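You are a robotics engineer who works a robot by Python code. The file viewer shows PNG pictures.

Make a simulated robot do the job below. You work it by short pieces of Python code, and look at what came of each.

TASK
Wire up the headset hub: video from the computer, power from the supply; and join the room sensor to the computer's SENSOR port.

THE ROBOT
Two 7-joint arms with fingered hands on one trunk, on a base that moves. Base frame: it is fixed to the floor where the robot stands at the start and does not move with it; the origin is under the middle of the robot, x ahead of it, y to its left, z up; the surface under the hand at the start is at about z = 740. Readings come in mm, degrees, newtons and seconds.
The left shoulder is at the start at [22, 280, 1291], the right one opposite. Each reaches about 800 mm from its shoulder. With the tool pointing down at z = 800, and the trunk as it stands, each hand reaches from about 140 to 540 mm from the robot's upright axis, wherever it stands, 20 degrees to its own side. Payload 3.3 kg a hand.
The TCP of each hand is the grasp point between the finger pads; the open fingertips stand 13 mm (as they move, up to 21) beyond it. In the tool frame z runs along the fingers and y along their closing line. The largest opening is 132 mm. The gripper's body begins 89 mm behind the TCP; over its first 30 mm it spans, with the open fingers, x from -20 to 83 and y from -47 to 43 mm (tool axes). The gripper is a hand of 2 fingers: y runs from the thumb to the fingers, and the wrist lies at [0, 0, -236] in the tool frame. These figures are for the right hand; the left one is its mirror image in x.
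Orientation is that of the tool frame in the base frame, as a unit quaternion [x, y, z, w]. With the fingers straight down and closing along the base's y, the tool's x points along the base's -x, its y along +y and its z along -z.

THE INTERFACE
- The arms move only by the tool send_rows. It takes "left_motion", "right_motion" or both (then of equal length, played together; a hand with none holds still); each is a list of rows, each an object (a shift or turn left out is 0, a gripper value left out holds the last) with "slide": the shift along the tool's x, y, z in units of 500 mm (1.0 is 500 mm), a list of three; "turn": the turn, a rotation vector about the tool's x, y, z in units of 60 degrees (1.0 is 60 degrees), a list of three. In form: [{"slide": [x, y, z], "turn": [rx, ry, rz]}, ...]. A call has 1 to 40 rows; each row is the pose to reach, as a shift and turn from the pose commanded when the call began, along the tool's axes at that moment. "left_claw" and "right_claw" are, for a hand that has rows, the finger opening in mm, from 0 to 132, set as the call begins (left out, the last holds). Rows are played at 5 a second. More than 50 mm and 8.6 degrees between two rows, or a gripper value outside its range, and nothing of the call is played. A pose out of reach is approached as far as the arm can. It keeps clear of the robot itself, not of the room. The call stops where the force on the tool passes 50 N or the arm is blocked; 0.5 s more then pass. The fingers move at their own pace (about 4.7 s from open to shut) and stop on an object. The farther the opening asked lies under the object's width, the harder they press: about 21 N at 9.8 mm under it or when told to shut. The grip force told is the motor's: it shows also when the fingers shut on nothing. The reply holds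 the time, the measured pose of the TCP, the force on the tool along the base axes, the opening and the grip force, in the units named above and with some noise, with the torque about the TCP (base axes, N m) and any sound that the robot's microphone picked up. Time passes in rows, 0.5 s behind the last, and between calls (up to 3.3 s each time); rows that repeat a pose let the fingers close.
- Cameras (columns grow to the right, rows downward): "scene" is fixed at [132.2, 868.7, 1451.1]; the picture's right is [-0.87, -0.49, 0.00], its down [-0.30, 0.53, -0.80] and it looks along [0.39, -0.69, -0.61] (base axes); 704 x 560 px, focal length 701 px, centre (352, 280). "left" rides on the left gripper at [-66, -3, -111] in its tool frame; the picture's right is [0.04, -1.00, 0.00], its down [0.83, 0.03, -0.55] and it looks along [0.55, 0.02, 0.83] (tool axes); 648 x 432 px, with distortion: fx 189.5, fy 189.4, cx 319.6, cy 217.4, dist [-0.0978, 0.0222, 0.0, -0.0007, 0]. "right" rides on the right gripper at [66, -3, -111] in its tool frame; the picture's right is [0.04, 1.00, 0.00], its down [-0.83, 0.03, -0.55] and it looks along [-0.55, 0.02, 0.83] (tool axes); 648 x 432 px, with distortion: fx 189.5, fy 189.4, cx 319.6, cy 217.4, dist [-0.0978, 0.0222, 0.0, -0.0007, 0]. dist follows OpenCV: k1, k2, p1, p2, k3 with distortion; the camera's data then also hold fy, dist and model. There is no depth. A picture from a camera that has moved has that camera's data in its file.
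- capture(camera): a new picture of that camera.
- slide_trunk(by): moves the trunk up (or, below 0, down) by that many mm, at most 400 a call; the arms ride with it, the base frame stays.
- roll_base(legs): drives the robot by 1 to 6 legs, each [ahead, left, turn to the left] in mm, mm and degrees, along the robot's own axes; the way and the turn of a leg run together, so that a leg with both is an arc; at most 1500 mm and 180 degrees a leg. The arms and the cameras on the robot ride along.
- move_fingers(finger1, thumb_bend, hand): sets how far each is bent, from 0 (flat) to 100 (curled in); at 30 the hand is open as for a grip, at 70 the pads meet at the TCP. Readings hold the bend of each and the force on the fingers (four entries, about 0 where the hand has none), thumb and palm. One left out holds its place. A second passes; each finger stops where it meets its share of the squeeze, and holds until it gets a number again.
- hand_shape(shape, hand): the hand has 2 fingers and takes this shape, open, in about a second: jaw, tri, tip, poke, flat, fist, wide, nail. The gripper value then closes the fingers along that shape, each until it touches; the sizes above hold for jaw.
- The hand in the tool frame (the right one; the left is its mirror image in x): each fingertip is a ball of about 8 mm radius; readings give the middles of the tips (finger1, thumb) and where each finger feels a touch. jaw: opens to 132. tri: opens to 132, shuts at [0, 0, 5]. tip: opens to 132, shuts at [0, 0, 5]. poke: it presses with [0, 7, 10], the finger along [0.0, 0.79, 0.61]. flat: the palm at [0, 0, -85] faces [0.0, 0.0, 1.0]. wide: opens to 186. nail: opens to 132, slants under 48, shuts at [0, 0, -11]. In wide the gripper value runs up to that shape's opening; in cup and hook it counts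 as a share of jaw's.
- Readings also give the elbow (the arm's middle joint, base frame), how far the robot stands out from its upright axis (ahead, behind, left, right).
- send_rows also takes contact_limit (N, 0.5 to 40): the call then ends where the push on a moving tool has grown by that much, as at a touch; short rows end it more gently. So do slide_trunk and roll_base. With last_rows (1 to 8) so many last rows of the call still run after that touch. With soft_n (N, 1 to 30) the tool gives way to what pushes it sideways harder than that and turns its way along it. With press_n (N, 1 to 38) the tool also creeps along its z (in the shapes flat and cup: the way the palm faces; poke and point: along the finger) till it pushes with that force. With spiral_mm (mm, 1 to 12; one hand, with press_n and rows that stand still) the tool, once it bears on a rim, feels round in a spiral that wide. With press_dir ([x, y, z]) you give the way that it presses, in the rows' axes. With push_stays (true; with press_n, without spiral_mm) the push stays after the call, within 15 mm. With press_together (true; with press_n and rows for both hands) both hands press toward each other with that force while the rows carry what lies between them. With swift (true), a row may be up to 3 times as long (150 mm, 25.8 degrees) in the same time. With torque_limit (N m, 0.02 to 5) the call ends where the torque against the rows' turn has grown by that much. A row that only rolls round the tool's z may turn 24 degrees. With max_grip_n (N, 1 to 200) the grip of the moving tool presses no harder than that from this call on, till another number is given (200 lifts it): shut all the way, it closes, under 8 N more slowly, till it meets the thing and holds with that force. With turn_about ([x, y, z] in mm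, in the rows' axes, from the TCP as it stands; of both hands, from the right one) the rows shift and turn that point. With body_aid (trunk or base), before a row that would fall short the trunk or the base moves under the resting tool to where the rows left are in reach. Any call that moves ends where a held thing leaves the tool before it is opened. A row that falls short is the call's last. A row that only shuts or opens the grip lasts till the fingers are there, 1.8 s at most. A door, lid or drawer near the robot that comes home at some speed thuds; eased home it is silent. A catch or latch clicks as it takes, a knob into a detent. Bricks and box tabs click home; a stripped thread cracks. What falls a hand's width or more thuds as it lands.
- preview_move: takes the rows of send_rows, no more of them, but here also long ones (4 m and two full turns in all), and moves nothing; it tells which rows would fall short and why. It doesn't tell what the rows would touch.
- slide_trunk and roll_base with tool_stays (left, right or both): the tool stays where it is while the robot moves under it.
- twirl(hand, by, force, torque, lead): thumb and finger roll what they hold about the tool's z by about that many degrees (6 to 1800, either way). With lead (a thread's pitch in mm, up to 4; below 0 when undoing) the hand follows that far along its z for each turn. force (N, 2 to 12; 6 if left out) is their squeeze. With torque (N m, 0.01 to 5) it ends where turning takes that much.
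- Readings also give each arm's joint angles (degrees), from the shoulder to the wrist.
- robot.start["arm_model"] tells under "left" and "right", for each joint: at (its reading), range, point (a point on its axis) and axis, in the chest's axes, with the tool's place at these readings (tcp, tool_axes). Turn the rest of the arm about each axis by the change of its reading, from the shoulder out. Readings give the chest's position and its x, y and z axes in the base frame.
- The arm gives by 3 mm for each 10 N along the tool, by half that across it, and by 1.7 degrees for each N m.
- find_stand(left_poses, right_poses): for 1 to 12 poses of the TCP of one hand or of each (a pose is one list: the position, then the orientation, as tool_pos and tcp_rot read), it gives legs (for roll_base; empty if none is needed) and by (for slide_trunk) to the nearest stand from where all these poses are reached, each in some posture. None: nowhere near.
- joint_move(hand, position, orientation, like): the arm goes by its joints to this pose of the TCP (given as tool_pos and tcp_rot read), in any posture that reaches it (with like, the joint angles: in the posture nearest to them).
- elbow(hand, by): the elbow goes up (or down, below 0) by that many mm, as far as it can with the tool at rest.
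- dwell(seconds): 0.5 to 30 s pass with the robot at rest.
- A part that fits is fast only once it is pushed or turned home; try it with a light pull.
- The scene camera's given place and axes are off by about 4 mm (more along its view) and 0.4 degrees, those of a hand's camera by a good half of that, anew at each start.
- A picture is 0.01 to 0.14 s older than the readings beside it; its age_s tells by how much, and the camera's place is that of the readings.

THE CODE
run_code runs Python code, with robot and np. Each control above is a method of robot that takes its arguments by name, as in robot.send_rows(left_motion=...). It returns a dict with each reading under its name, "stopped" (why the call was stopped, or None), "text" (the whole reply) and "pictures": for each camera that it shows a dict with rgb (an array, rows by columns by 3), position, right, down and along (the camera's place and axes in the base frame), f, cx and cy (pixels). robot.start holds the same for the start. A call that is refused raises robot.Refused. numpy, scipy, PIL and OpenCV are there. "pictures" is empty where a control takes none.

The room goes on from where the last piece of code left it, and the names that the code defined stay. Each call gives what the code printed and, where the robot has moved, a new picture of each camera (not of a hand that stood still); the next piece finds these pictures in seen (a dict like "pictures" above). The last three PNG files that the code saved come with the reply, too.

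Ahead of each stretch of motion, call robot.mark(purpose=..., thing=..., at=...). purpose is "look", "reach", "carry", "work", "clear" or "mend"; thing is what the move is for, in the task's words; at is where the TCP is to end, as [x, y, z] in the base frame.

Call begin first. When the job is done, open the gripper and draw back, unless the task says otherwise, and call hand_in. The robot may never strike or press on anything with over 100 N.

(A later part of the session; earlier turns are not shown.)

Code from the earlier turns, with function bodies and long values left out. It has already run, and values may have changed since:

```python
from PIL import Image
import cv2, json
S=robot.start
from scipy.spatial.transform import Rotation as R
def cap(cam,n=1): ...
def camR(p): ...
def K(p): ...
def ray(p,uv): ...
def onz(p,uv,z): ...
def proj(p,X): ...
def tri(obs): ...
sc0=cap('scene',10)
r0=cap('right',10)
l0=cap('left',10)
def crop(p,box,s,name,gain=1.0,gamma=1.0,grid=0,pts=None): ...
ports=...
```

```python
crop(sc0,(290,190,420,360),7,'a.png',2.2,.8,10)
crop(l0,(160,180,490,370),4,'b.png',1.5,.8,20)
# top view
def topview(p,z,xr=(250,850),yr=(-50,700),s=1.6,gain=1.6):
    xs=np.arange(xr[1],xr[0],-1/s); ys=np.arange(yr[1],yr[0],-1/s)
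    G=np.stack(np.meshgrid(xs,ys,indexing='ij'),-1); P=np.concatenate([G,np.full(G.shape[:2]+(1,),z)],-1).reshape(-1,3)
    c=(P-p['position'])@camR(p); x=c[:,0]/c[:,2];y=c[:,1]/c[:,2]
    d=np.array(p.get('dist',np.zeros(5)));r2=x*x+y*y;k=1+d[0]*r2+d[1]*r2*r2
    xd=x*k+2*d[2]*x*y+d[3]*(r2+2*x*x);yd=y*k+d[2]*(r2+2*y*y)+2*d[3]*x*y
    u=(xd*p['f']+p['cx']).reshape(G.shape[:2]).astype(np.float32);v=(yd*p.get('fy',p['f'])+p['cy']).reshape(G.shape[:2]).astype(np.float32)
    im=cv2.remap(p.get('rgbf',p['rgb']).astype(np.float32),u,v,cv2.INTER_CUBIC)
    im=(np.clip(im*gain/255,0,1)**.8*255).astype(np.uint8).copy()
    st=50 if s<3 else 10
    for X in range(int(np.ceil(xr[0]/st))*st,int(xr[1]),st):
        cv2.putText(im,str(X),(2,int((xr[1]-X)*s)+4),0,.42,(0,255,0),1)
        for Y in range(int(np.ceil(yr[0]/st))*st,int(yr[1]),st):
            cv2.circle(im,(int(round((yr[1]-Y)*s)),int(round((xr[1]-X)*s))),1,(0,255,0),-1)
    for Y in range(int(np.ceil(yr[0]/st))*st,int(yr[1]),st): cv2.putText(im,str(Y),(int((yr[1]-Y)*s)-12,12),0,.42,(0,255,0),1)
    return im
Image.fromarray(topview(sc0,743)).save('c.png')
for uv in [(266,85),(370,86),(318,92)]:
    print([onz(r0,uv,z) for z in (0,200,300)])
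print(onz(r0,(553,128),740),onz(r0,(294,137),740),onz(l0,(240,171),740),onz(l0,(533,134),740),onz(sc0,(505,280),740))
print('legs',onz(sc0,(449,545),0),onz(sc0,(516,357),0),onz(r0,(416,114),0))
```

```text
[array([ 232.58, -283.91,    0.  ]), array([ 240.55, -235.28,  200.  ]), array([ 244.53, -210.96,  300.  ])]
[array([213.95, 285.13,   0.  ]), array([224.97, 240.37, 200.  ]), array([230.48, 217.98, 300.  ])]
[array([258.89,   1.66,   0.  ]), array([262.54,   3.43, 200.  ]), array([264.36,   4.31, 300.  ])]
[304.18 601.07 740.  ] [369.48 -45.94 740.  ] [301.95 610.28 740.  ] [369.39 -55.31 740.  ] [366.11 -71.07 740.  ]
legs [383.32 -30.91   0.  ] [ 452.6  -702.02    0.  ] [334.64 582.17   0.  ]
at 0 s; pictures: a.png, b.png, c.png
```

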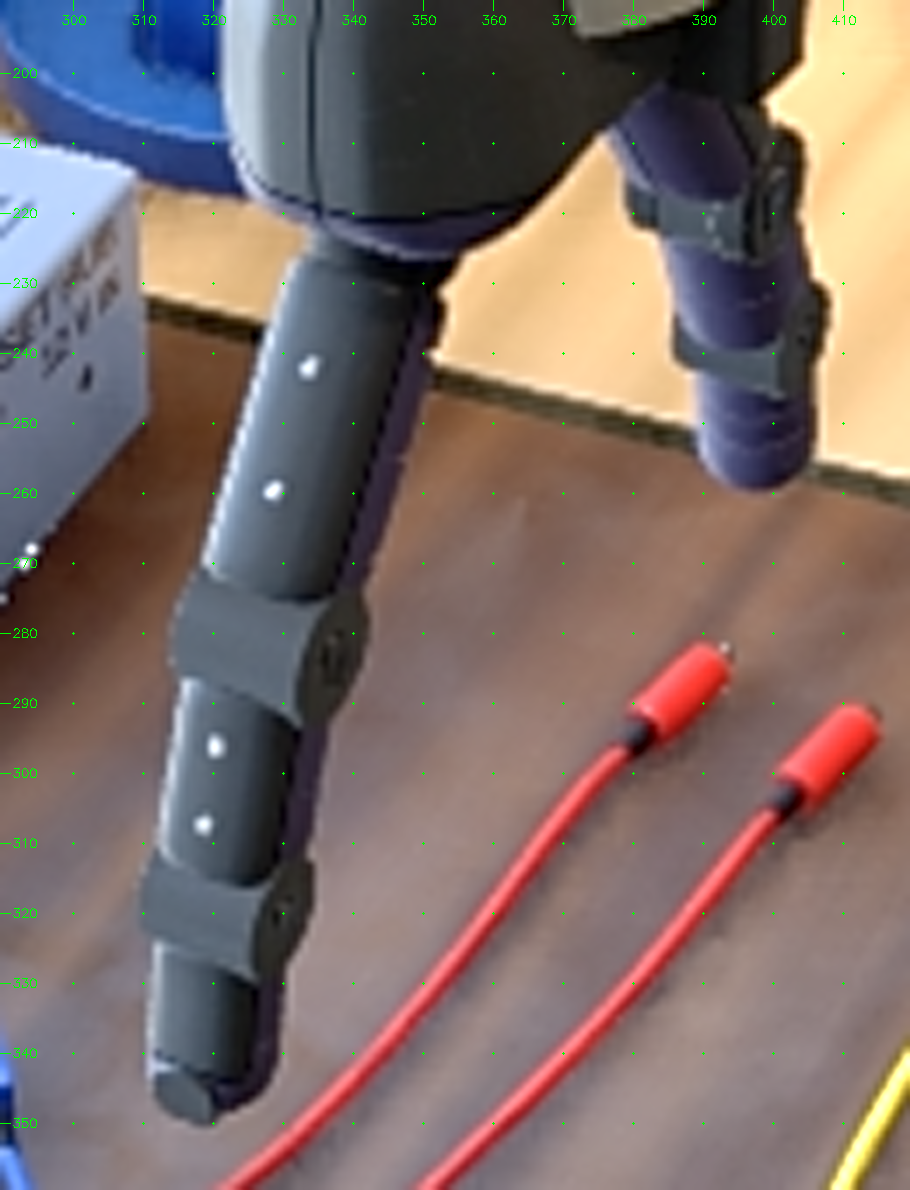

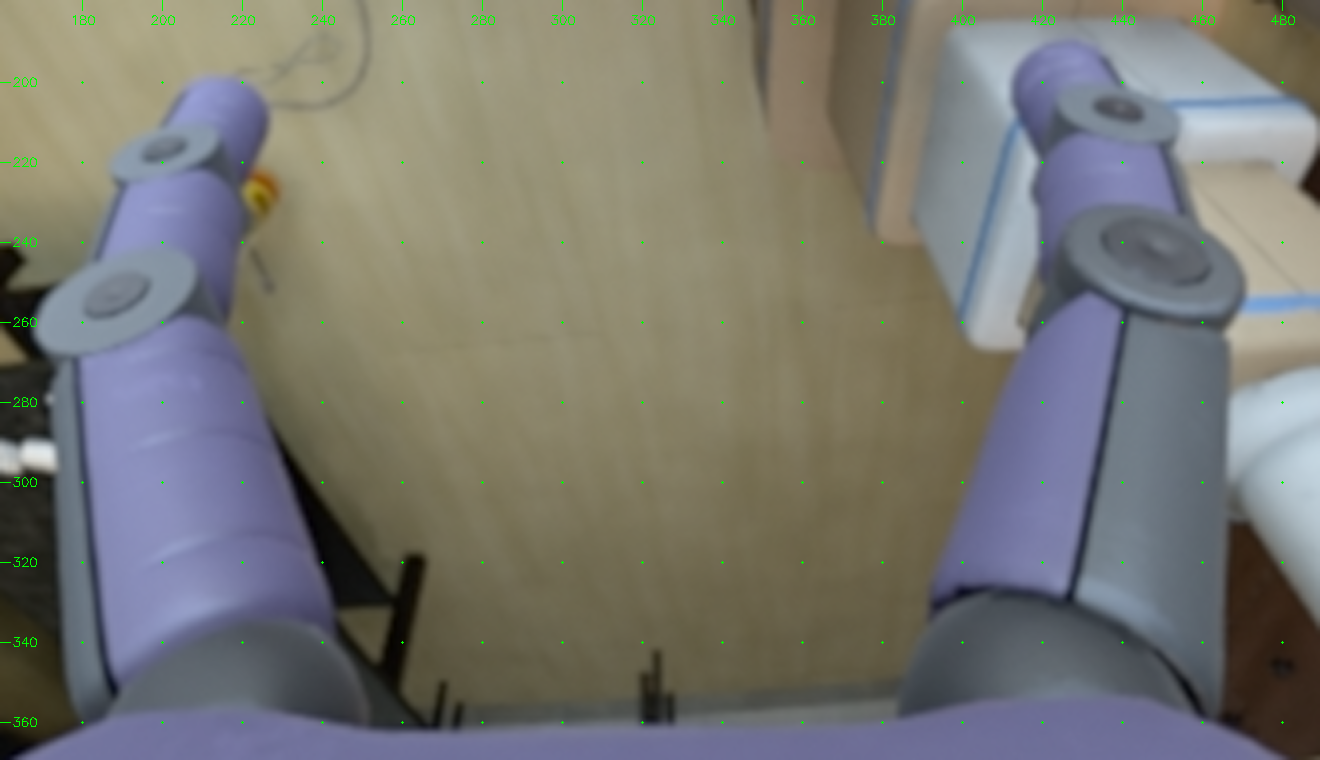

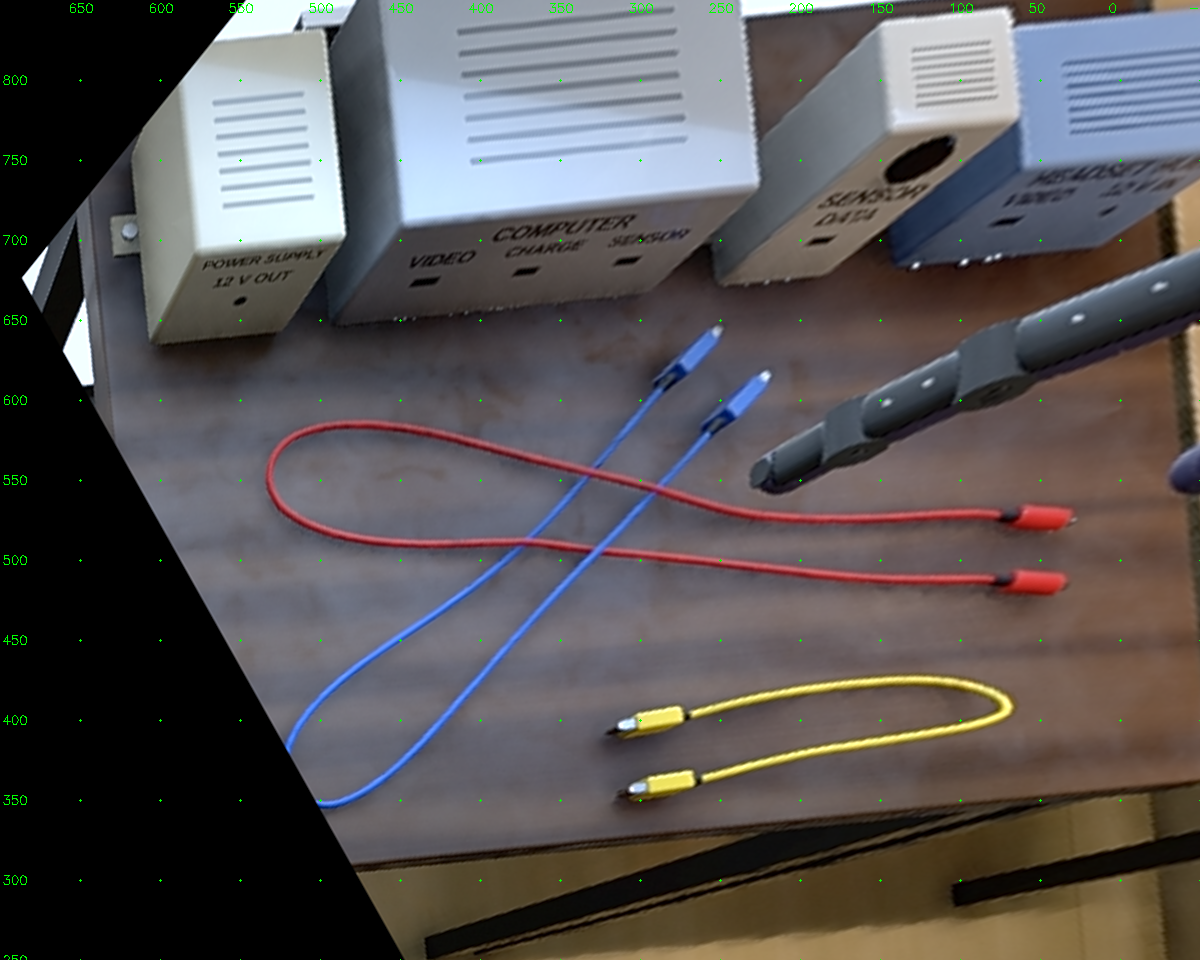

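```python
from scipy.optimize import least_squares
AM=S['arm_model']
def fk(hand,q,full=False):
    m=AM[hand]; Rr=np.eye(3); t=np.zeros(3); pts=[]
    for i in range(7):
        a=np.array(m['axis'][i]);a=a/np.linalg.norm(a); p=np.array(m['point'][i])
        pts.append(Rr@p+t)
        Ri=R.from_rotvec(a*np.radians(q[i]-m['at'][i])).as_matrix()
        t=t+Rr@(p-Ri@p); Rr=Rr@Ri
    P=Rr@np.array(m['tcp'])+t; A=Rr@np.array(m['tool_axes']).T
    return (P,A,pts) if full else (P,A)
def ori(hand,psi,th,roll=0):
    B=np.diag([1.,-1,-1]) if hand=='left' else np.diag([-1.,1,-1])
    return R.from_euler('z',psi,degrees=True)*R.from_euler('x',roll,degrees=True)*R.from_euler('y',-th,degrees=True)*R.from_matrix(B)
print(ori('left',0,30).as_matrix())
for j4 in (2,10,20,30,45,60,90):
    q=list(AM['left']['at']);q[3]=j4;P,A,pts=fk('left',q,True);print(j4,np.linalg.norm(pts[5]-pts[1]))
def ik(hand,P,Ro,chest,hd=0,q0=None,w=0.02):
    Rc=R.from_euler('z',hd,degrees=True)
    Pc=Rc.inv().apply(np.array(P)-chest); Ac=(Rc.inv()*Ro).as_matrix()
    rg=np.array(AM[hand]['range']); mid=rg.mean(1); half=(rg[:,1]-rg[:,0])/2
    def f(q):
        p,A=fk(hand,q)
        return np.r_[(p-Pc),R.from_matrix(A@Ac.T).as_rotvec()*300,3*((q-mid)/half)**3]
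    q0=np.clip(np.array(AM[hand]['at']) if q0 is None else q0,rg[:,0]+1,rg[:,1]-1)
    s=least_squares(f,q0,bounds=(rg[:,0],rg[:,1]),max_nfev=60)
    return s.x,np.linalg.norm(s.fun[:6])
T=dict(b1=((588,254,753),-44),hubV=((660,114,783),5.6),b2=((616,283,753),-44),compV=((628,455,783),5.6),r1=((523,58,753),-93),psu=((620,563,783),5.6),r2=((483,63,753),-93),hubP=((665,56,783),5.6),y1=((397,297,753),100),sens=((650,222,783),5.6),y2=((358,289,753),100),compS=((642,328,783),5.6))
for th in (20,30):
    poses=[list(map(float,P))+list(ori('left',ps,th).as_quat()) for P,ps in T.values()]
    r=robot.find_stand(left_poses=poses); print(th,r['text'])
for th,ch in ((30,(80,-30,1130)),):
  for k,(P,ps) in T.items():
    q0=np.array(AM['left']['at']);q0[6]=40+ps
    q,e=ik('left',P,ori('left',ps,th),np.array(ch),0,q0);print(k,q.round(0),round(e,1),fk('left',q,True)[2][3]+ch)
```

```text
[[ 0.87  0.    0.5 ]
 [ 0.   -1.    0.  ]
 [ 0.5   0.   -0.87]]
2 502.6574533611317
10 504.8223388652369
20 504.23546198157214
30 499.9959755815295
45 486.8778618502296
60 465.89256589034795
90 402.19467114896815
20 legs: [[75.0, 75.0, 0.0], [0.0, 0.0, -30.0]]
by: -100.0
30 legs: [[75.0, 0.0, 0.0], [0.0, 0.0, -15.0]]
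by: -200.0
b1 [ 70.  48. -84.  79. -50.  -3. -17.] 0.0 [ 301.04  443.41 1062.15]
hubV [ 79.   7. -88.  56. -64. -32.  46.] 0.0 [ 382.55  257.39 1076.83]
b2 [ 73.  44. -86.  66. -50.   5. -24.] 0.0 [ 314.3   430.08 1066.45]
compV [ 73.  55. -81.  66. -52. -14.  10.] 0.0 [ 280.02  468.32 1080.24]
r1 [ 80.  21. -99.  70. -53.  16. -42.] 0.0 [ 371.54  326.99 1077.26]
psu [ 76.  53. -85.  37. -50.   5.  -9.] 0.0 [ 289.21  461.52 1085.59]
r2 [ 78.  28. -97.  85. -52.   9. -37.] 0.0 [ 358.75  359.92 1072.25]
hubP [ 66.  -3. -55.  44. -56. -59.  15.] 0.0 [ 366.53  206.78 1029.58]
y1 [  93.   16. -126.   92.  -84.    2.  172.] 29.7 [ 381.68  307.22 1129.43]
sens [ 82.  27. -95.  73. -59. -27.  46.] 0.0 [ 364.67  353.96 1090.66]
y2 [  92.   19. -125.   96.  -84.    3.  172.] 56.2 [ 378.93  318.89 1125.43]
compS [ 78.  43. -88.  76. -56. -24.  31.] 0.0 [ 324.03  423.34 1083.61]
at 0 s; pictures: scene
```

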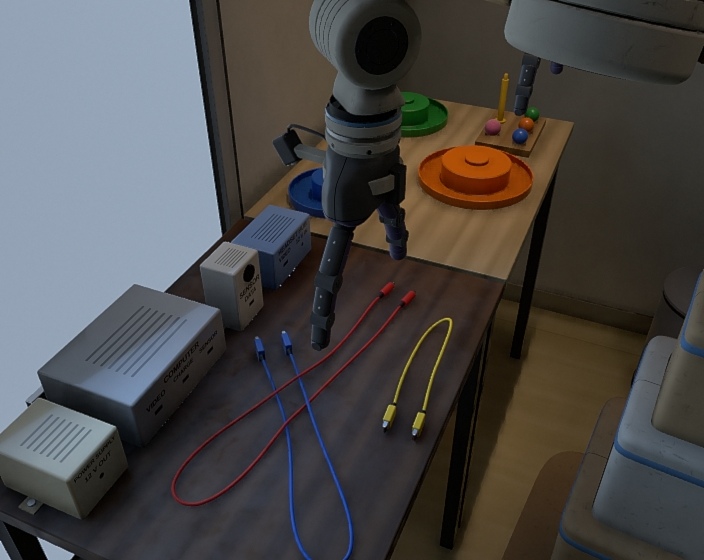

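```python
def scan(th,ch,hd,keys):
    out=[]
    for k in keys:
        P,ps=T[k];q0=np.array(AM['left']['at']);q0[6]=40+ps
        q,e=ik('left',P,ori('left',ps,th),np.array(ch),hd,q0);out.append(f"{k} {q.round(0)} e{e:.0f}")
    return out
for th in (10,15,20,25):
    for ch,hd in (((77,0,1130),0),((77,0,1200),0),((77,0,1130),-15),((77,-60,1150),0)):
        print(th,ch,hd,scan(th,ch,hd,['y2','sens']))
for th in (20,25,30):
    for ch,hd in (((77,0,1130),0),((77,0,1080),0),((97,0,1100),0)):
        print(th,ch,hd,scan(th,ch,hd,['hubV','hubP','psu']))
```

```text
10 (77, 0, 1130) 0 ['y2 [  84.   41. -103.  114.  -84.  -10.  172.] e31', 'sens [  91.   -3. -141.   29.  -53.   36.   54.] e0']
10 (77, 0, 1200) 0 ['y2 [ 69.  37. -99. 107. -84. -23. 172.] e8', 'sens [  80.   -6. -147.   19.  -44.   37.   58.] e7']
10 (77, 0, 1130) -15 ['y2 [ 68.  69. -89. 130. -84. -16. 172.] e54', 'sens [  95.   34. -115.   70.  -65.    3.   58.] e0']
10 (77, -60, 1150) 0 ['y2 [  87.   47. -113.  118.  -78.  -15.  172.] e0', 'sens [  88.    4. -138.   27.  -52.   34.   46.] e0']
15 (77, 0, 1130) 0 ['y2 [  87.   35. -108.  109.  -84.   -7.  172.] e41', 'sens [  89.    6. -111.   38.  -64.    6.   42.] e0']
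15 (77, 0, 1200) 0 ['y2 [  72.   32. -104.  102.  -84.  -20.  172.] e20', 'sens [  81.   -1. -126.   25.  -52.   17.   46.] e0']
15 (77, 0, 1130) -15 ['y2 [  76.   64. -100.  125.  -84.  -13.  172.] e69', 'sens [  94.   38. -112.   78.  -65.   -6.   61.] e0']
15 (77, -60, 1150) 0 ['y2 [  84.   43. -110.  114.  -84.  -15.  172.] e11', 'sens [  85.   14. -106.   37.  -63.    3.   33.] e0']
20 (77, 0, 1130) 0 ['y2 [  89.   28. -114.  103.  -84.   -3.  172.] e50', 'sens [  87.   13. -103.   52.  -63.   -8.   45.] e0']
20 (77, 0, 1200) 0 ['y2 [  74.   25. -109.   95.  -84.  -16.  172.] e30', 'sens [ 67.  11. -66.  37. -60. -35.  13.] e0']
20 (77, 0, 1130) -15 ['y2 [  82.   58. -108.  120.  -84.  -10.  172.] e82', 'sens [  92.   41. -109.   85.  -64.  -15.   64.] e0']
20 (77, -60, 1150) 0 ['y2 [  86.   38. -114.  109.  -84.  -12.  172.] e23', 'sens [ 83.  21. -98.  52. -61. -10.  36.] e0']
25 (77, 0, 1130) 0 ['y2 [  91.   20. -119.   96.  -84.    2.  172.] e57', 'sens [  85.   18. -100.   62.  -62.  -18.   48.] e0']
25 (77, 0, 1200) 0 ['y2 [  76.   18. -115.   88.  -84.  -12.  172.] e38', 'sens [ 65.  16. -71.  50. -57. -37.  21.] e0']
25 (77, 0, 1130) -15 ['y2 [  86.   50. -115.  112.  -84.   -5.  172.] e93', 'sens [  90.   43. -107.   91.  -63.  -23.   66.] e0']
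25 (77, -60, 1150) 0 ['y2 [  87.   32. -119.  104.  -84.   -9.  172.] e33', 'sens [ 80.  27. -93.  62. -59. -20.  37.] e0']
20 (77, 0, 1130) 0 ['hubV [  89.  -14. -131.   27.  -55.   18.   60.] e0', 'hubP [  88.  -23. -147.   24.  -47.   29.   75.] e15', 'psu [  87.   37. -127.   24.  -45.   32.   13.] e0']
20 (77, 0, 1080) 0 ['hubV [  95.  -12. -124.   32.  -62.   16.   57.] e0', 'hubP [  96.  -23. -147.   28.  -48.   34.   76.] e10', 'psu [  94.   39. -124.   27.  -55.   29.    7.] e0']
20 (97, 0, 1100) 0 ['hubV [  92.   -5. -109.   43.  -67.   -1.   56.] e0', 'hubP [  94.  -23. -143.   30.  -51.   29.   75.] e1', 'psu [  90.   47. -104.   37.  -61.   12.    0.] e0']
25 (77, 0, 1130) 0 ['hubV [ 75.  -3. -68.  35. -65. -41.  26.] e0', 'hubP [  89.  -23. -147.   29.  -45.   22.   79.] e5', 'psu [ 81.  47. -94.  35. -54.   7.  -3.] e0']
25 (77, 0, 1080) 0 ['hubV [  92.   -4. -104.   43.  -67.   -8.   54.] e0', 'hubP [  95.  -23. -140.   28.  -53.   24.   73.] e0', 'psu [ 89.  50. -98.  41. -59.   7.  -0.] e0']
25 (97, 0, 1100) 0 ['hubV [  91.   -0. -105.   54.  -66.  -12.   61.] e0', 'hubP [ 81. -13. -73.  26. -68. -36.  33.] e0', 'psu [ 85.  56. -93.  51. -58.   2.   2.] e0']
30 (77, 0, 1130) 0 ['hubV [ 74.   2. -74.  48. -64. -43.  35.] e0', 'hubP [ 62.  -9. -45.  41. -40. -67.  -4.] e0', 'psu [ 73.  55. -80.  48. -51.  -3.  -4.] e0']
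30 (77, 0, 1080) 0 ['hubV [  91.    1. -101.   54.  -66.  -19.   58.] e0', 'hubP [ 75. -10. -56.  34. -62. -56.  21.] e0', 'psu [ 84.  57. -88.  53. -56.  -1.   1.] e0']
30 (97, 0, 1100) 0 ['hubV [  90.    3. -103.   63.  -65.  -21.   64.] e0', 'hubP [ 78.  -8. -75.  42. -69. -43.  41.] e0', 'psu [ 78.  62. -84.  61. -54.  -4.   2.] e0']
at 0 s; pictures: none, as the robot has not moved
```

```python
from scipy.spatial.transform import Slerp, RotationSpline
from scipy.interpolate import PchipInterpolator, CubicSpline
last=S
def upd(r,show=True,h='left'):
    global last
    if 'left_tool_pos' in r: last=r
    if show:
        P,Ro=pose(h)
        print('t',r.get('t'),'stop',r['stopped'],'P',P,'ypr',ypr(h,Ro),'F',np.array(r[h+'_contact_force']),'T',np.array(r[h+'_torque']),'open',r[h+'_opening'],'grip',r[h+'_grip_force'],'q',np.round(r[h+'_joint angles']))
        ex=[l for l in r['text'].split('\n') if not l.startswith(('left_','right_','t:','trunk travel','robot x','stands out','chest '))]
        if ex: print('   ',ex)
    return r
def pose(h='left'): return np.array(last[h+'_tool_pos'],float),R.from_quat(last[h+'_tcp_rot'])
def ypr(h,Ro):
    B=np.diag([1.,-1,-1]) if h=='left' else np.diag([-1.,1,-1])
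    e=(Ro*R.from_matrix(B).inv()).as_euler('ZXY',degrees=True); return np.array([e[0],-e[2],e[1]])
def torow(P0,R0,P,Ro): return {'slide':(R0.inv().apply(np.array(P)-P0)/500).tolist(),'turn':((R0.inv()*Ro).as_rotvec(degrees=True)/60).tolist()}
def path(h,wps,v=30,w=7,n=None,hold=0):
    P0,R0=pose(h)
    Ps=np.array([P0]+[np.array(a,float) for a,b in wps]); Rs=[R0]
    for a,b in wps: Rs.append(Rs[-1] if b is None else b)
    d=[max(np.linalg.norm(Ps[i+1]-Ps[i])/v,(Rs[i].inv()*Rs[i+1]).magnitude()*57.3/w,1e-3) for i in range(len(wps))]
    s=np.r_[0,np.cumsum(d)]; fp=PchipInterpolator(s,Ps); fr=Slerp(s,R.concatenate(Rs))
    N=n or max(2,int(np.ceil(s[-1]*1.15))+1)
    while True:
        k=np.arange(N)+.5; ramp=min(3,N/2); sp=np.minimum(1,np.minimum(k,N-k)/ramp); u=np.clip(np.cumsum(sp)/sp.sum()*s[-1],0,s[-1])
        PP=np.vstack([P0,fp(u)]); RR=fr(np.r_[0,u])
        if n or (np.linalg.norm(np.diff(PP,axis=0),axis=1).max()<min(48,v*1.5) and ((RR[:-1].inv()*RR[1:]).magnitude()*57.3).max()<8.3): break
        N+=1
    rows=[torow(P0,R0,PP[i+1],RR[i+1]) for i in range(N)]
    return rows+[rows[-1]]*hold
def go(wps,h='left',claw=None,v=30,w=7,n=None,hold=0,**kw):
    a={h+'_motion':path(h,wps,v,w,n,hold)}
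    if claw is not None: a[h+'_claw']=claw
    return upd(robot.send_rows(**a,**kw),h=h)
def mark(p,t,at): robot.mark(purpose=p,thing=t,at=[float(x) for x in at])
def hd(psi): return np.array([np.cos(np.radians(psi)),np.sin(np.radians(psi)),0]),np.array([-np.sin(np.radians(psi)),np.cos(np.radians(psi)),0])
UP=np.array([0,0,1.])
TH=28
Rg=ori('left',-44,TH); f,l=hd(-44)
pre=np.array([588,254,765.])-60*Rg.apply([0,0,1])
print(pre)
mark('reach','video lead plug',pre)
upd(robot.roll_base(legs=[[80,-15,0]])); print(last['robot x, y, heading'])
upd(robot.slide_trunk(by=-160)); print(last['chest position'],pose('right')[0])
L=path('left',[(pre,Rg)])
Pr,Rr=pose('right')
Rt=path('right',[([400,-290,Pr[2]+20],Rr)],n=len(L))
print(len(L),robot.preview_move(left_motion=L,right_motion=Rt)['text'])
```

```text
[567.74 273.57 817.98]
t 1.7 stop None P [ 460.3  408.5 1045.9] ypr [179.89   0.23   0.  ] F [-0.3  1.   0.5] T [0.03 0.01 0.01] open 132.1 grip 0.1 q [ 119.   56. -118.   99.  -84.   15. -140.]
[82.0, -14.0, -0.3]
t 4.3 stop None P [459.7 408.  886.8] ypr [179.89   0.11   0.  ] F [-0.3 -0.8  0.7] T [-0.01 -0.01  0.03] open 132.1 grip 0.2 q [ 122.   57. -118.  101.  -84.   14. -139.]
[95.4, -11.3, 1131.9] [428.   -0.4 947.1]
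24 every row is in reach
left fingertips at the last pose, as now bent (base frame): [[517.0, 218.0, 815.0], [620.0, 325.0, 815.0]]
right fingertips at the last pose, as now bent (base frame): [[399.0, -218.0, 962.0], [399.0, -366.0, 962.0]]
at 4 s; pictures: scene, right, left
```

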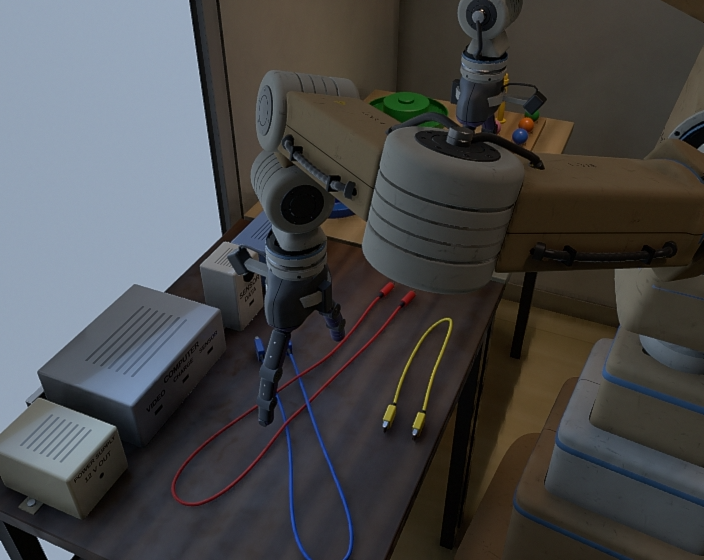

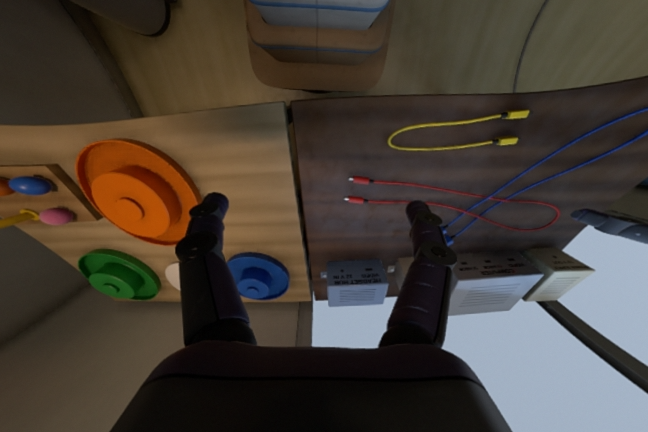

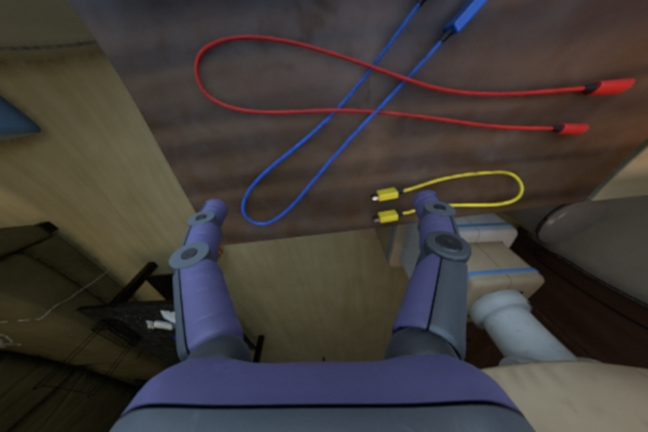

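```python
r1_=cap('right',6); l1=cap('left',6)
L=path('left',[([540,305,865],ori('left',-75,21)),(pre,Rg)])
Rt=path('right',[([400,-290,Pr[2]+20],Rr)],n=len(L))
upd(robot.send_rows(left_motion=L,right_motion=Rt,left_claw=46))
print(last['left_fingertips'],last['left_elbow'],last['chest position'])
l2=cap('left',8); sc2=cap('scene',6)
crop(l2,(250,150,400,290),8,'a.png',1.3,.8,10)
crop(l1,(360,175,420,235),14,'b.png',1.1,.9,10)
```

```text
t 10.3 stop None P [566.6 271.7 820.2] ypr [-44.09  28.    -0.03] F [-0.5  0.7 -0.2] T [ 0.01 -0.01  0.  ] open 45.9 grip 0.0 q [  93.   55. -100.   99.  -52.   -1.   -1.]
    ["left joints allow a turn about the tool's z of: [180.0, -180.0]", "right joints allow a turn about the tool's z of: [90.0, -250.0]"]
[[-0.4, 29.9, 5.0], [0.4, -31.0, 4.9]] [300.7, 489.3, 1127.1] [94.6, -13.5, 1130.6]
at 10 s; pictures: scene, right, left, a.png, b.png
```

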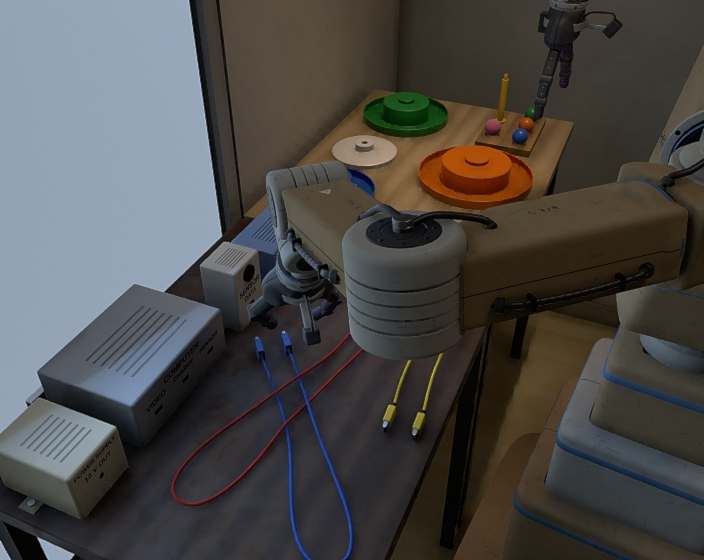

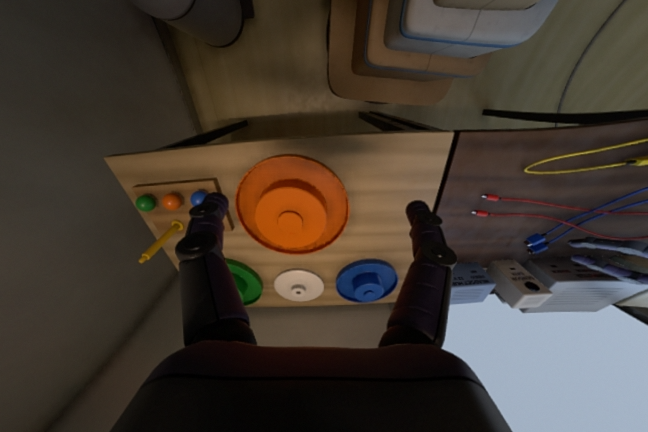

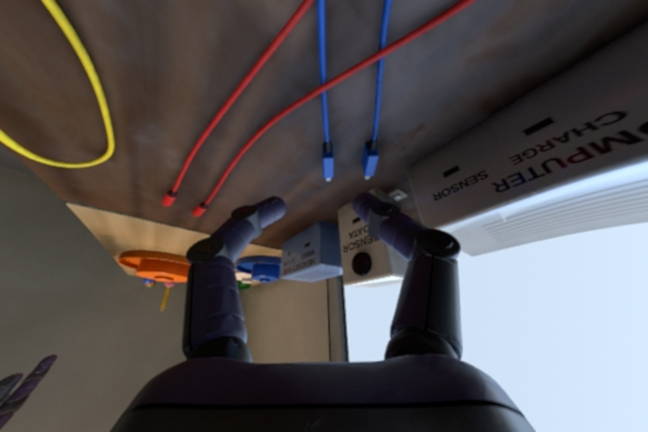

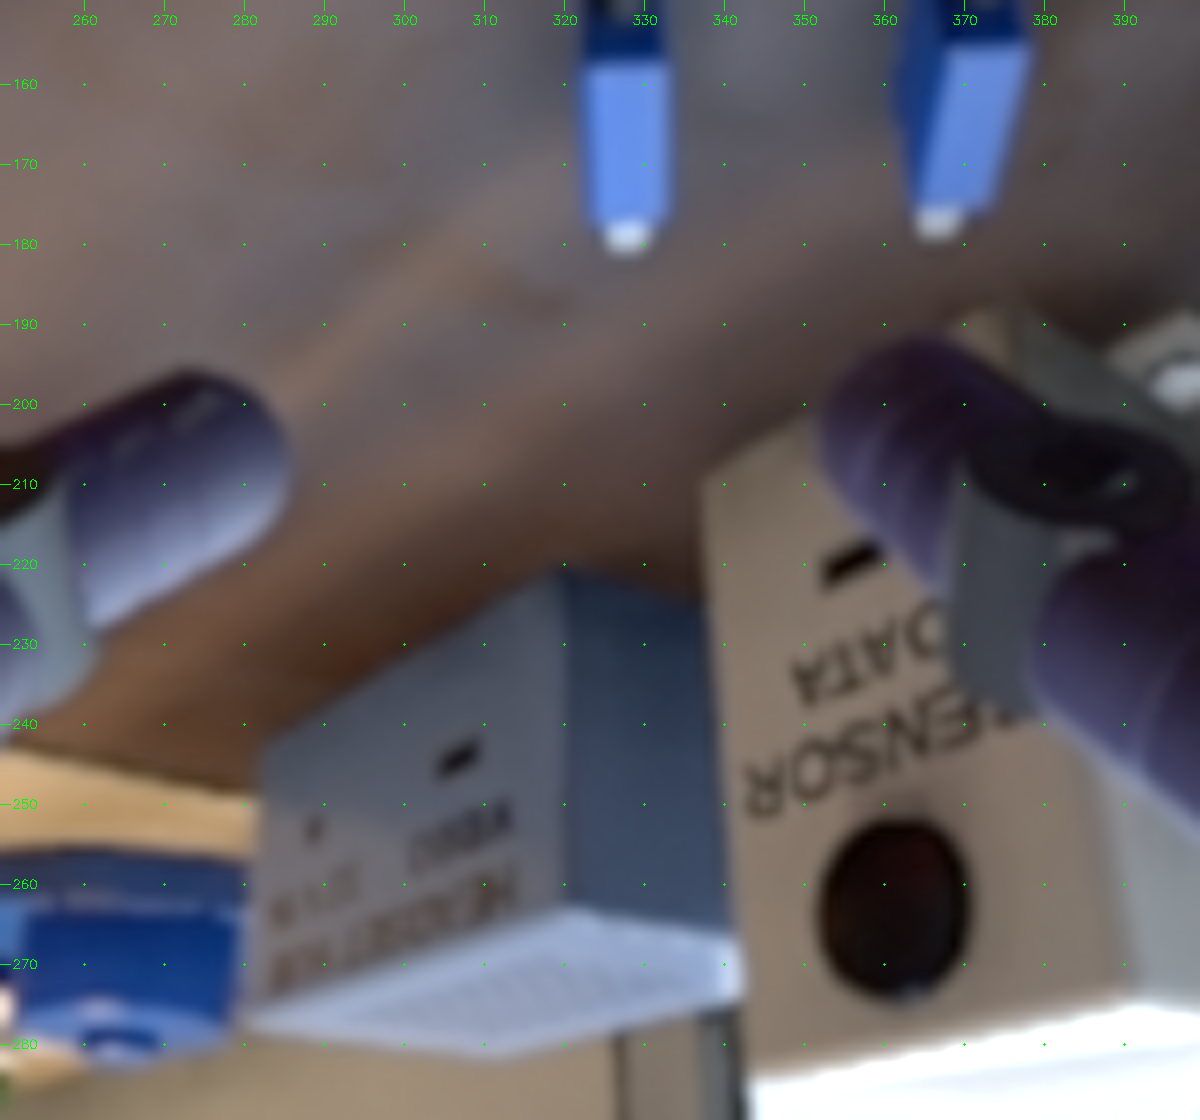

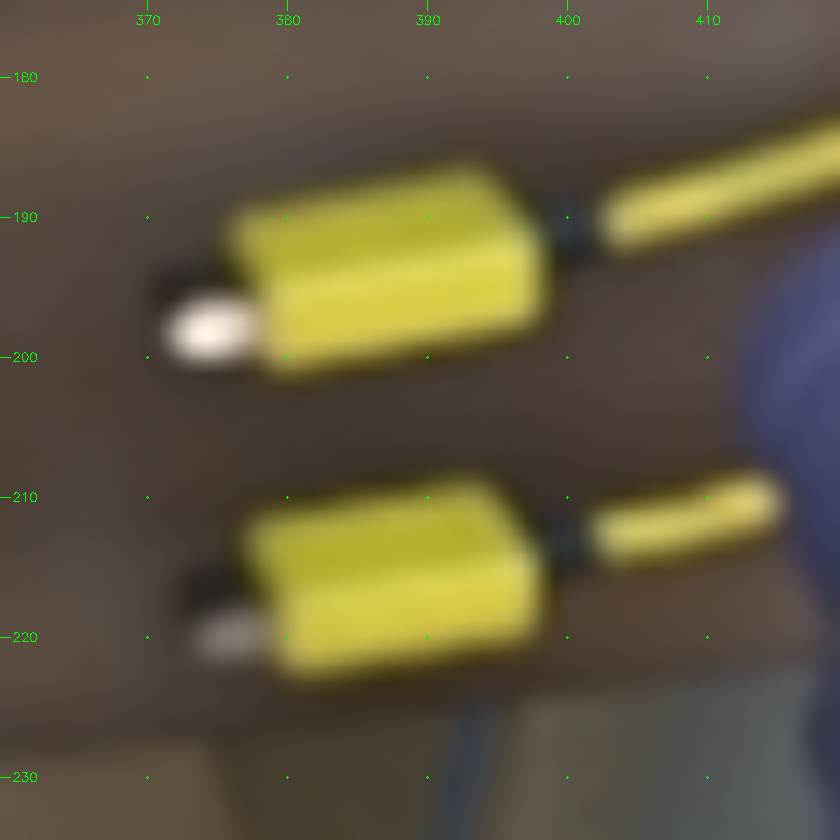

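```python
crop(l2,(420,100,570,200),8,'a.png',2.5,.7,10)
crop(l2,(310,130,390,190),15,'b.png',1.3,.8,10)
crop(r1_,(320,230,600,320),5,'c.png',1.8,.8,10)
```

```text
at 10 s; pictures: a.png, b.png, c.png
```

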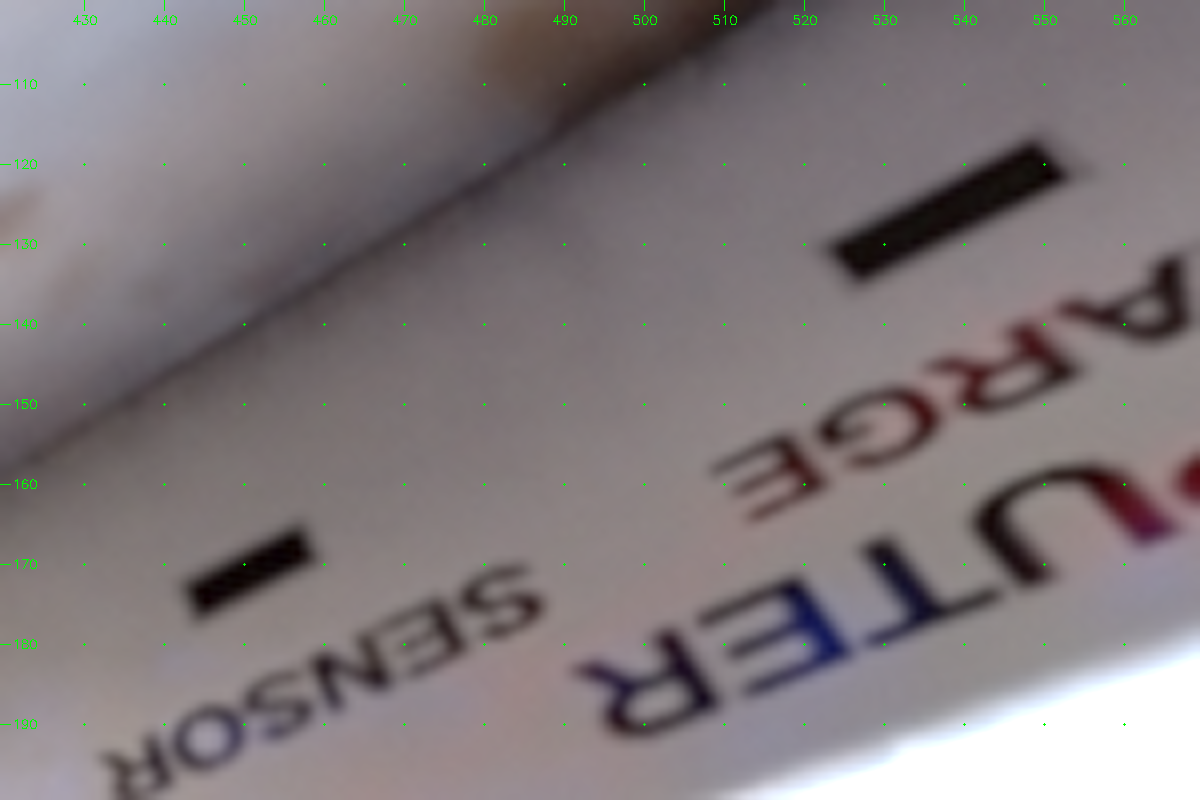

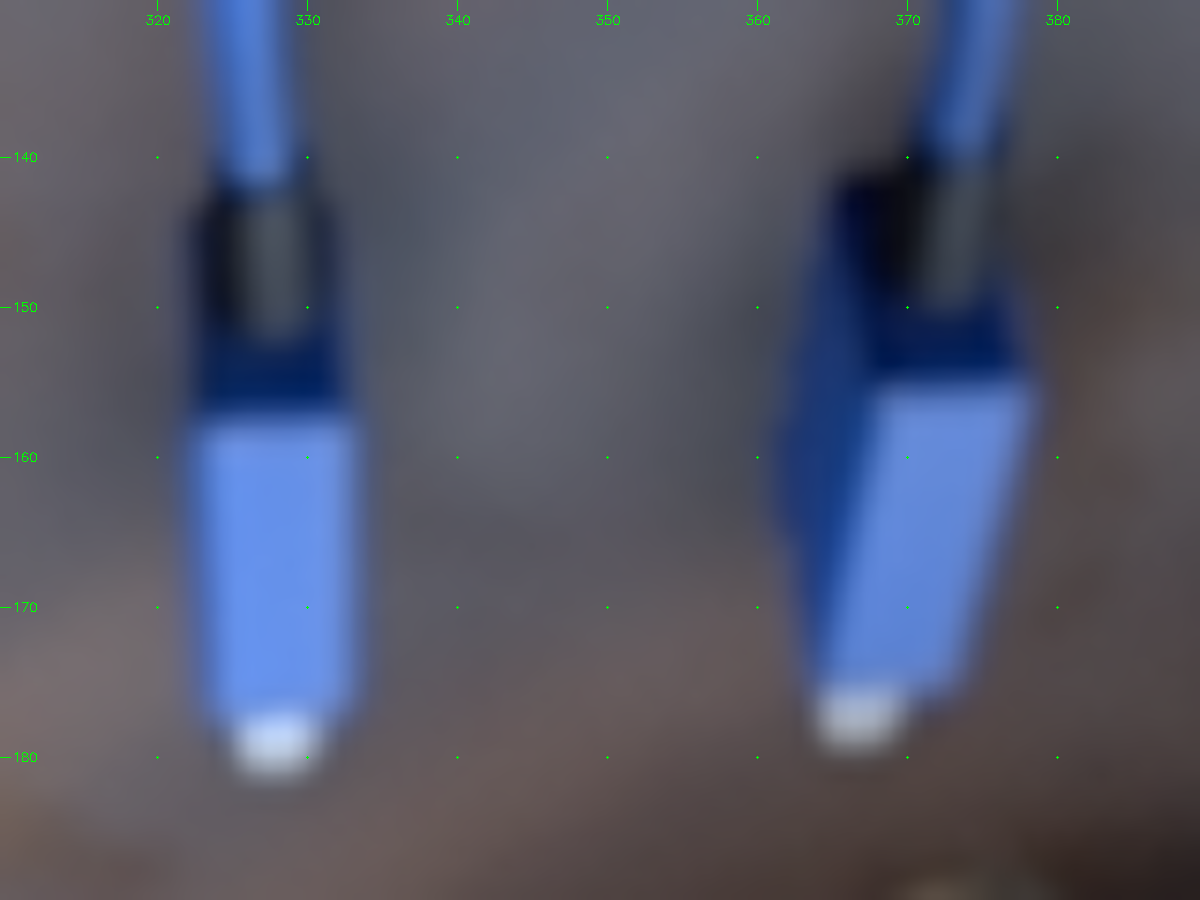

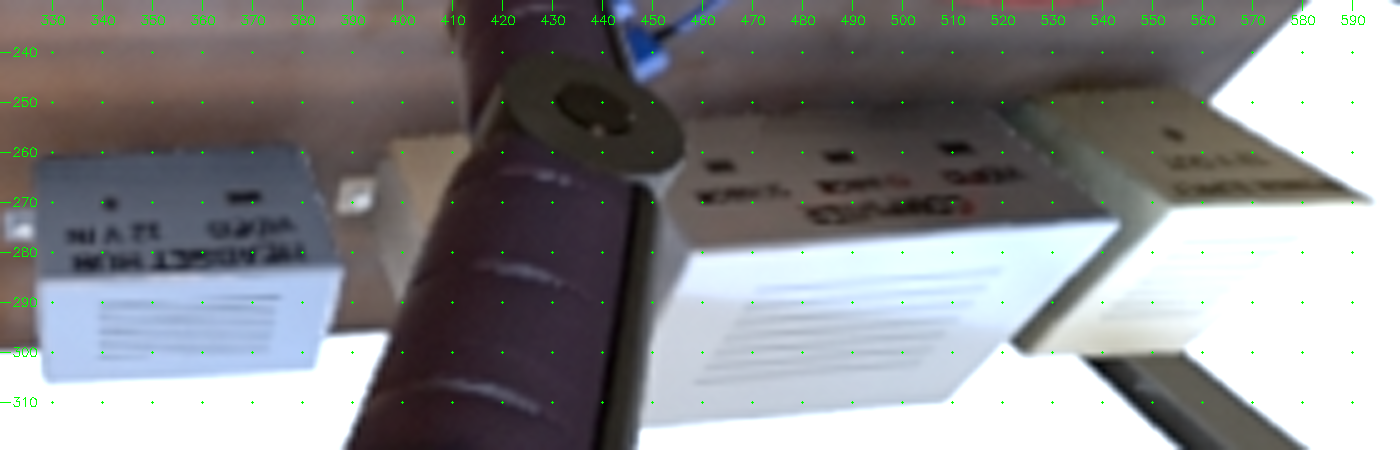

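```python
def blob(p,uv,rad):
    g=p['rgbf'].mean(2); s=4
    rx,ry=(rad,rad) if np.isscalar(rad) else rad
    x0=int(round(uv[0]))-rx;y0=int(round(uv[1]))-ry
    c=cv2.resize(g[y0:y0+2*ry+1,x0:x0+2*rx+1],None,fx=s,fy=s,interpolation=cv2.INTER_CUBIC)
    i0=(int((uv[1]-y0+.5)*s),int((uv[0]-x0+.5)*s))
    lo=c[i0[0]-4:i0[0]+5,i0[1]-4:i0[1]+5].min(); bg=np.percentile(c,65)
    m=(c<(lo+bg)/2).astype(np.uint8); n,lab,st,cen=cv2.connectedComponentsWithStats(m)
    k=1+np.argmin(np.linalg.norm(cen[1:]-[i0[1],i0[0]],axis=1))
    return (cen[k]+.5)/s-.5+[x0,y0]
IM={'sc0':('scene',sc0),'r0':('right',r0),'r1':('right',r1_),'l0':('left',l0),'l1':('left',l1),'l2':('left',l2)}
OBS=[]
def addb(im,name,uv,rad=7,sig=.3):
    c=blob(IM[im][1],uv,rad); OBS.append((im,name,c,sig)); return c
def addp(im,name,uv,sig=.7): OBS.append((im,name,np.array(uv,float),sig))
for k,(a,b) in ports.items(): addb('sc0',k,a); addb('r0',k,b,4,.4)
addb('sc0','compS',(209.8,349.8));addb('sc0','compC',(185.3,378.2))
for k,uv in dict(hubP=(341.6,270.2),hubV=(368,268.8),compS=(463.5,262.5),compC=(487.3,260.7),compV=(510.5,259),psu=(554,256.5)).items(): addb('r1',k,uv,(6,3),.4)
addb('l2','compS',(450.5,171),12);addb('l2','compC',(538,126),(20,14));addb('l2','hubV',(306.5,244.3),5);addb('l2','hubP',(288.6,253.2),4)
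# plug top faces: rear-edge middle, tongue
addp('sc0','b1r',(288.1,344.8),.5);addp('l2','b1r',(327.7,157.3),.4)
addp('sc0','b2r',(260.7,350.7),.5);addp('l2','b2r',(373.1,155.3),.4)
addp('sc0','b1t',(283.0,330.4),.5);addp('l2','b1t',(328,180.7),.5)
addp('sc0','b2t',(256.2,335.7),.5);addp('l2','b2t',(366.4,179.2),.5)
addp('sc0','y1c',(388.7,412.5),.6);addp('l1','y1c',(388.3,196.3),.6);addp('l0','y1c',(376,121.3),.8)
addp('sc0','y2c',(418.2,420.2),.6);addp('l1','y2c',(388.7,218.5),.6);addp('l0','y2c',(377.2,141.5),.8)
addp('sc0','T_hubL',(275,289));addp('l2','T_hubL',(319.7,220.3))
addp('sc0','T_hubR',(310.5,248.5));addp('l2','T_hubR',(281.5,243));addp('r1','T_hubR',(326.3,261))
addp('sc0','T_sensR',(263,305));addp('l2','T_sensR',(337,209.5))
addp('sc0','T_sensL',(241,330.5),1);addp('l2','T_sensL',(375,187.5),1)
addp('sc0','x11',(298.3,375.7));addp('l0','x11',(384.5,28.2));addp('sc0','x12',(276,391.3));addp('l0','x12',(361.2,19.7))
addp('sc0','x21',(307,403));addp('l0','x21',(363.2,54.3));addp('sc0','x22',(285.3,423.5));addp('l0','x22',(337.3,52))
def fitball(p,uv,r,a0,a1):
    g=p['rgbf'];pts=[]
    for a in np.radians(np.arange(a0,a1,6)):
        rr=np.arange(r-5,r+5,.1); xs=(uv[0]+rr*np.cos(a)).astype(np.float32); ys=(uv[1]+rr*np.sin(a)).astype(np.float32)
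        v=cv2.remap(g,xs[None],ys[None],cv2.INTER_CUBIC)[0]; d=np.linalg.norm(v[10:]-v[:-10],axis=1); k=np.argmax(d)+5; pts.append((xs[k],ys[k]))
    return np.array(pts)
BALL=[('l2',[-0.0,30.2,5.0],fitball(l2,(273.3,208),12,-110,50)),('l2',[0,-30.7,5.0],fitball(l2,(364,204),12,140,290))]
CAL={c:np.zeros(6) for c in ('scene','left','right')}; PT={}
def cal(p,cam,x=None,e=None):
    x=CAL[cam] if x is None else x
    if e is not None: x=x+e
    M=camR(p); q=dict(p); q['position']=np.array(p['position'])+M@x[:3]
    M2=M@R.from_rotvec(x[3:],degrees=True).as_matrix(); q['right'],q['down'],q['along']=M2.T; return q
Pq,Rq=pose('left')
LT=dict(l2); LT['position']=np.array([-66,-3,-111.]); 
print(Rq.inv().apply(l2['position']-Pq), Rq.inv().apply(camR(l2).T))
print(l2['r'].keys())
def BA(show=True):
    global CAL,PT,ZT,EPS
    names=sorted({o[1] for o in OBS}); cams=list(CAL); ims=[k for k in IM if IM[k][0]!='scene']
    X0=[PT[n] if n in PT else tri([(IM[o[0]][1],o[2]) for o in OBS if o[1]==n])[0] for n in names]
    x0=np.r_[np.concatenate([CAL[c] for c in cams]),742,np.zeros(6*len(ims)),np.concatenate(X0)]
    by={k:[o for o in OBS if o[0]==k] for k in IM}
    def f(x,det=False):
        C={c:x[6*i:6*i+6] for i,c in enumerate(cams)}; zt=x[18]; E={k:x[19+6*i:25+6*i] for i,k in enumerate(ims)}
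        X=dict(zip(names,x[19+6*len(ims):].reshape(-1,3))); res=[];D=[]
        for k,(c,p) in IM.items():
            if not by[k]: continue
            q=cal(p,c,C[c],E.get(k)); e=np.atleast_2d(proj(q,[X[o[1]] for o in by[k]]))-[o[2] for o in by[k]]
            res.append((e/np.array([o[3] for o in by[k]])[:,None]).ravel()); D+=[(k,o[1],ee) for o,ee in zip(by[k],e)]
        res.append(C['scene']/[4,4,8,.4,.4,.4]);res.append(C['left']/[2.3,2.3,3,.25,.25,.25]);res.append(C['right']/[2.3,2.3,3,.25,.25,.25])
        for k in ims: res.append(E[k]/[.4,.4,.4,.08,.08,.08])
        res.append(np.array([(X[n][2]-zt-.7)/.7 for n in names if n.startswith('T_')]))
        res.append(extra(C,zt,X))
        return (C,zt,X,D,E) if det else np.concatenate(res)
    s=least_squares(f,x0,loss='soft_l1'); CAL,ZT,PT,D,EPS=f(s.x,True)
    if show:
        sd=np.sqrt(np.diag(np.linalg.pinv(s.jac.T@s.jac)))
        print('cost',s.cost,CAL,'table',ZT,'sd',sd[:19]); print([(a,b,c.round(1)) for a,b,c in D if np.abs(c).max()>.8])
        for n in names: print(n,PT[n])
def extra(C,zt,X): return np.zeros(1)
BA()
```

```text
[ -67.45   -3.35 -110.6 ] [[ 0.04 -1.    0.  ]
 [ 0.83  0.03 -0.55]
 [ 0.55  0.02  0.83]]
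dict_keys(['stopped', 'text', 'taken', 'pictures'])
cost 4.607462201258182 {'scene': array([-2.74,  1.22, -4.81, -0.39, -0.18,  0.02]), 'left': array([ 0.67, -0.46,  2.06, -0.04,  0.07,  0.02]), 'right': array([ 0.45, -0.52, -3.81,  0.1 ,  0.16, -0.06])} table 741.1255597260357 sd [4.14 3.53 6.34 0.2  0.22 0.24 1.29 1.93 2.1  0.2  0.21 0.19 2.09 1.81 3.72 0.2  0.21 0.17 3.25]
[]
T_hubL [683.77 154.93 741.75]
T_hubR [694.57  28.57 741.84]
T_sensL [672.19 265.04 741.9 ]
T_sensR [677.8  197.68 741.81]
b1r [581.14 270.51 758.94]
b1t [605.03 247.91 758.59]
b2r [608.54 300.01 758.98]
b2t [633.5  276.19 757.63]
compC [655.21 406.21 773.88]
compS [661.52 346.12 773.69]
compV [649.43 465.97 773.58]
hubP [690.54  61.73 773.06]
hubV [684.23 121.85 773.66]
psu [638.22 575.74 773.83]
sens [673.24 231.41 773.6 ]
x11 [539.8  307.94 749.14]
x12 [551.34 346.56 747.54]
x21 [505.91 339.49 741.78]
x22 [510.08 385.27 744.12]
y1c [396.61 311.05 755.18]
y2c [357.57 304.1  754.98]
at 10 s; pictures: none, as the robot has not moved
```

```python
def camtool(r,h):
    p=r['pictures'][h];P=np.array(r[h+'_tool_pos']);Q=R.from_quat(r[h+'_tcp_rot'])
    return Q.inv().apply(p['position']-P),Q.inv()*R.from_matrix(camR(p))
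for r in (S,last):
    a,b=camtool(r,'left');print(a,b.as_rotvec(degrees=True))
for i in range(4):
    p=robot.capture(camera='left')['pictures']['left'];print(p['position'],p['along'],p['age_s'])
print(last['pictures']['left']['position'],S['pictures']['left']['position'],l0['position'])
lc=cal(l2,'left')
for im,c,pts in BALL:
    C=Pq+Rq.apply(c)
    rays=np.array([ray(l2,u) for u in pts]); a=np.linalg.lstsq(rays,np.ones(len(rays)),rcond=None)[0]; ca=1/np.linalg.norm(a); a*=ca
    d=np.linalg.norm(C-l2['position']); print('r',d*np.sqrt(1-ca**2),'centre',Rq.inv().apply(l2['position']+a*d-Pq),c)
crop(l2,(250,180,390,235),9,'a.png',1.3,.8,10,pts=np.vstack([b[2] for b in BALL]))
```

```text
[ -65.67   -1.97 -112.64] [-26.57  25.77 -84.91]
Traceback (most recent call last):
  File "code12", line 6, in <module>
    a,b=camtool(r,'left');print(a,b.as_rotvec(degrees=True))
        ~~~~~~~^^^^^^^^^^
  File "code12", line 3, in camtool
    p=r['pictures'][h];P=np.array(r[h+'_tool_pos']);Q=R.from_quat(r[h+'_tcp_rot'])
      ~~~~~~~~~~~~~^^^
KeyError: 'left'
at 10 s; pictures: none, as the robot has not moved
```

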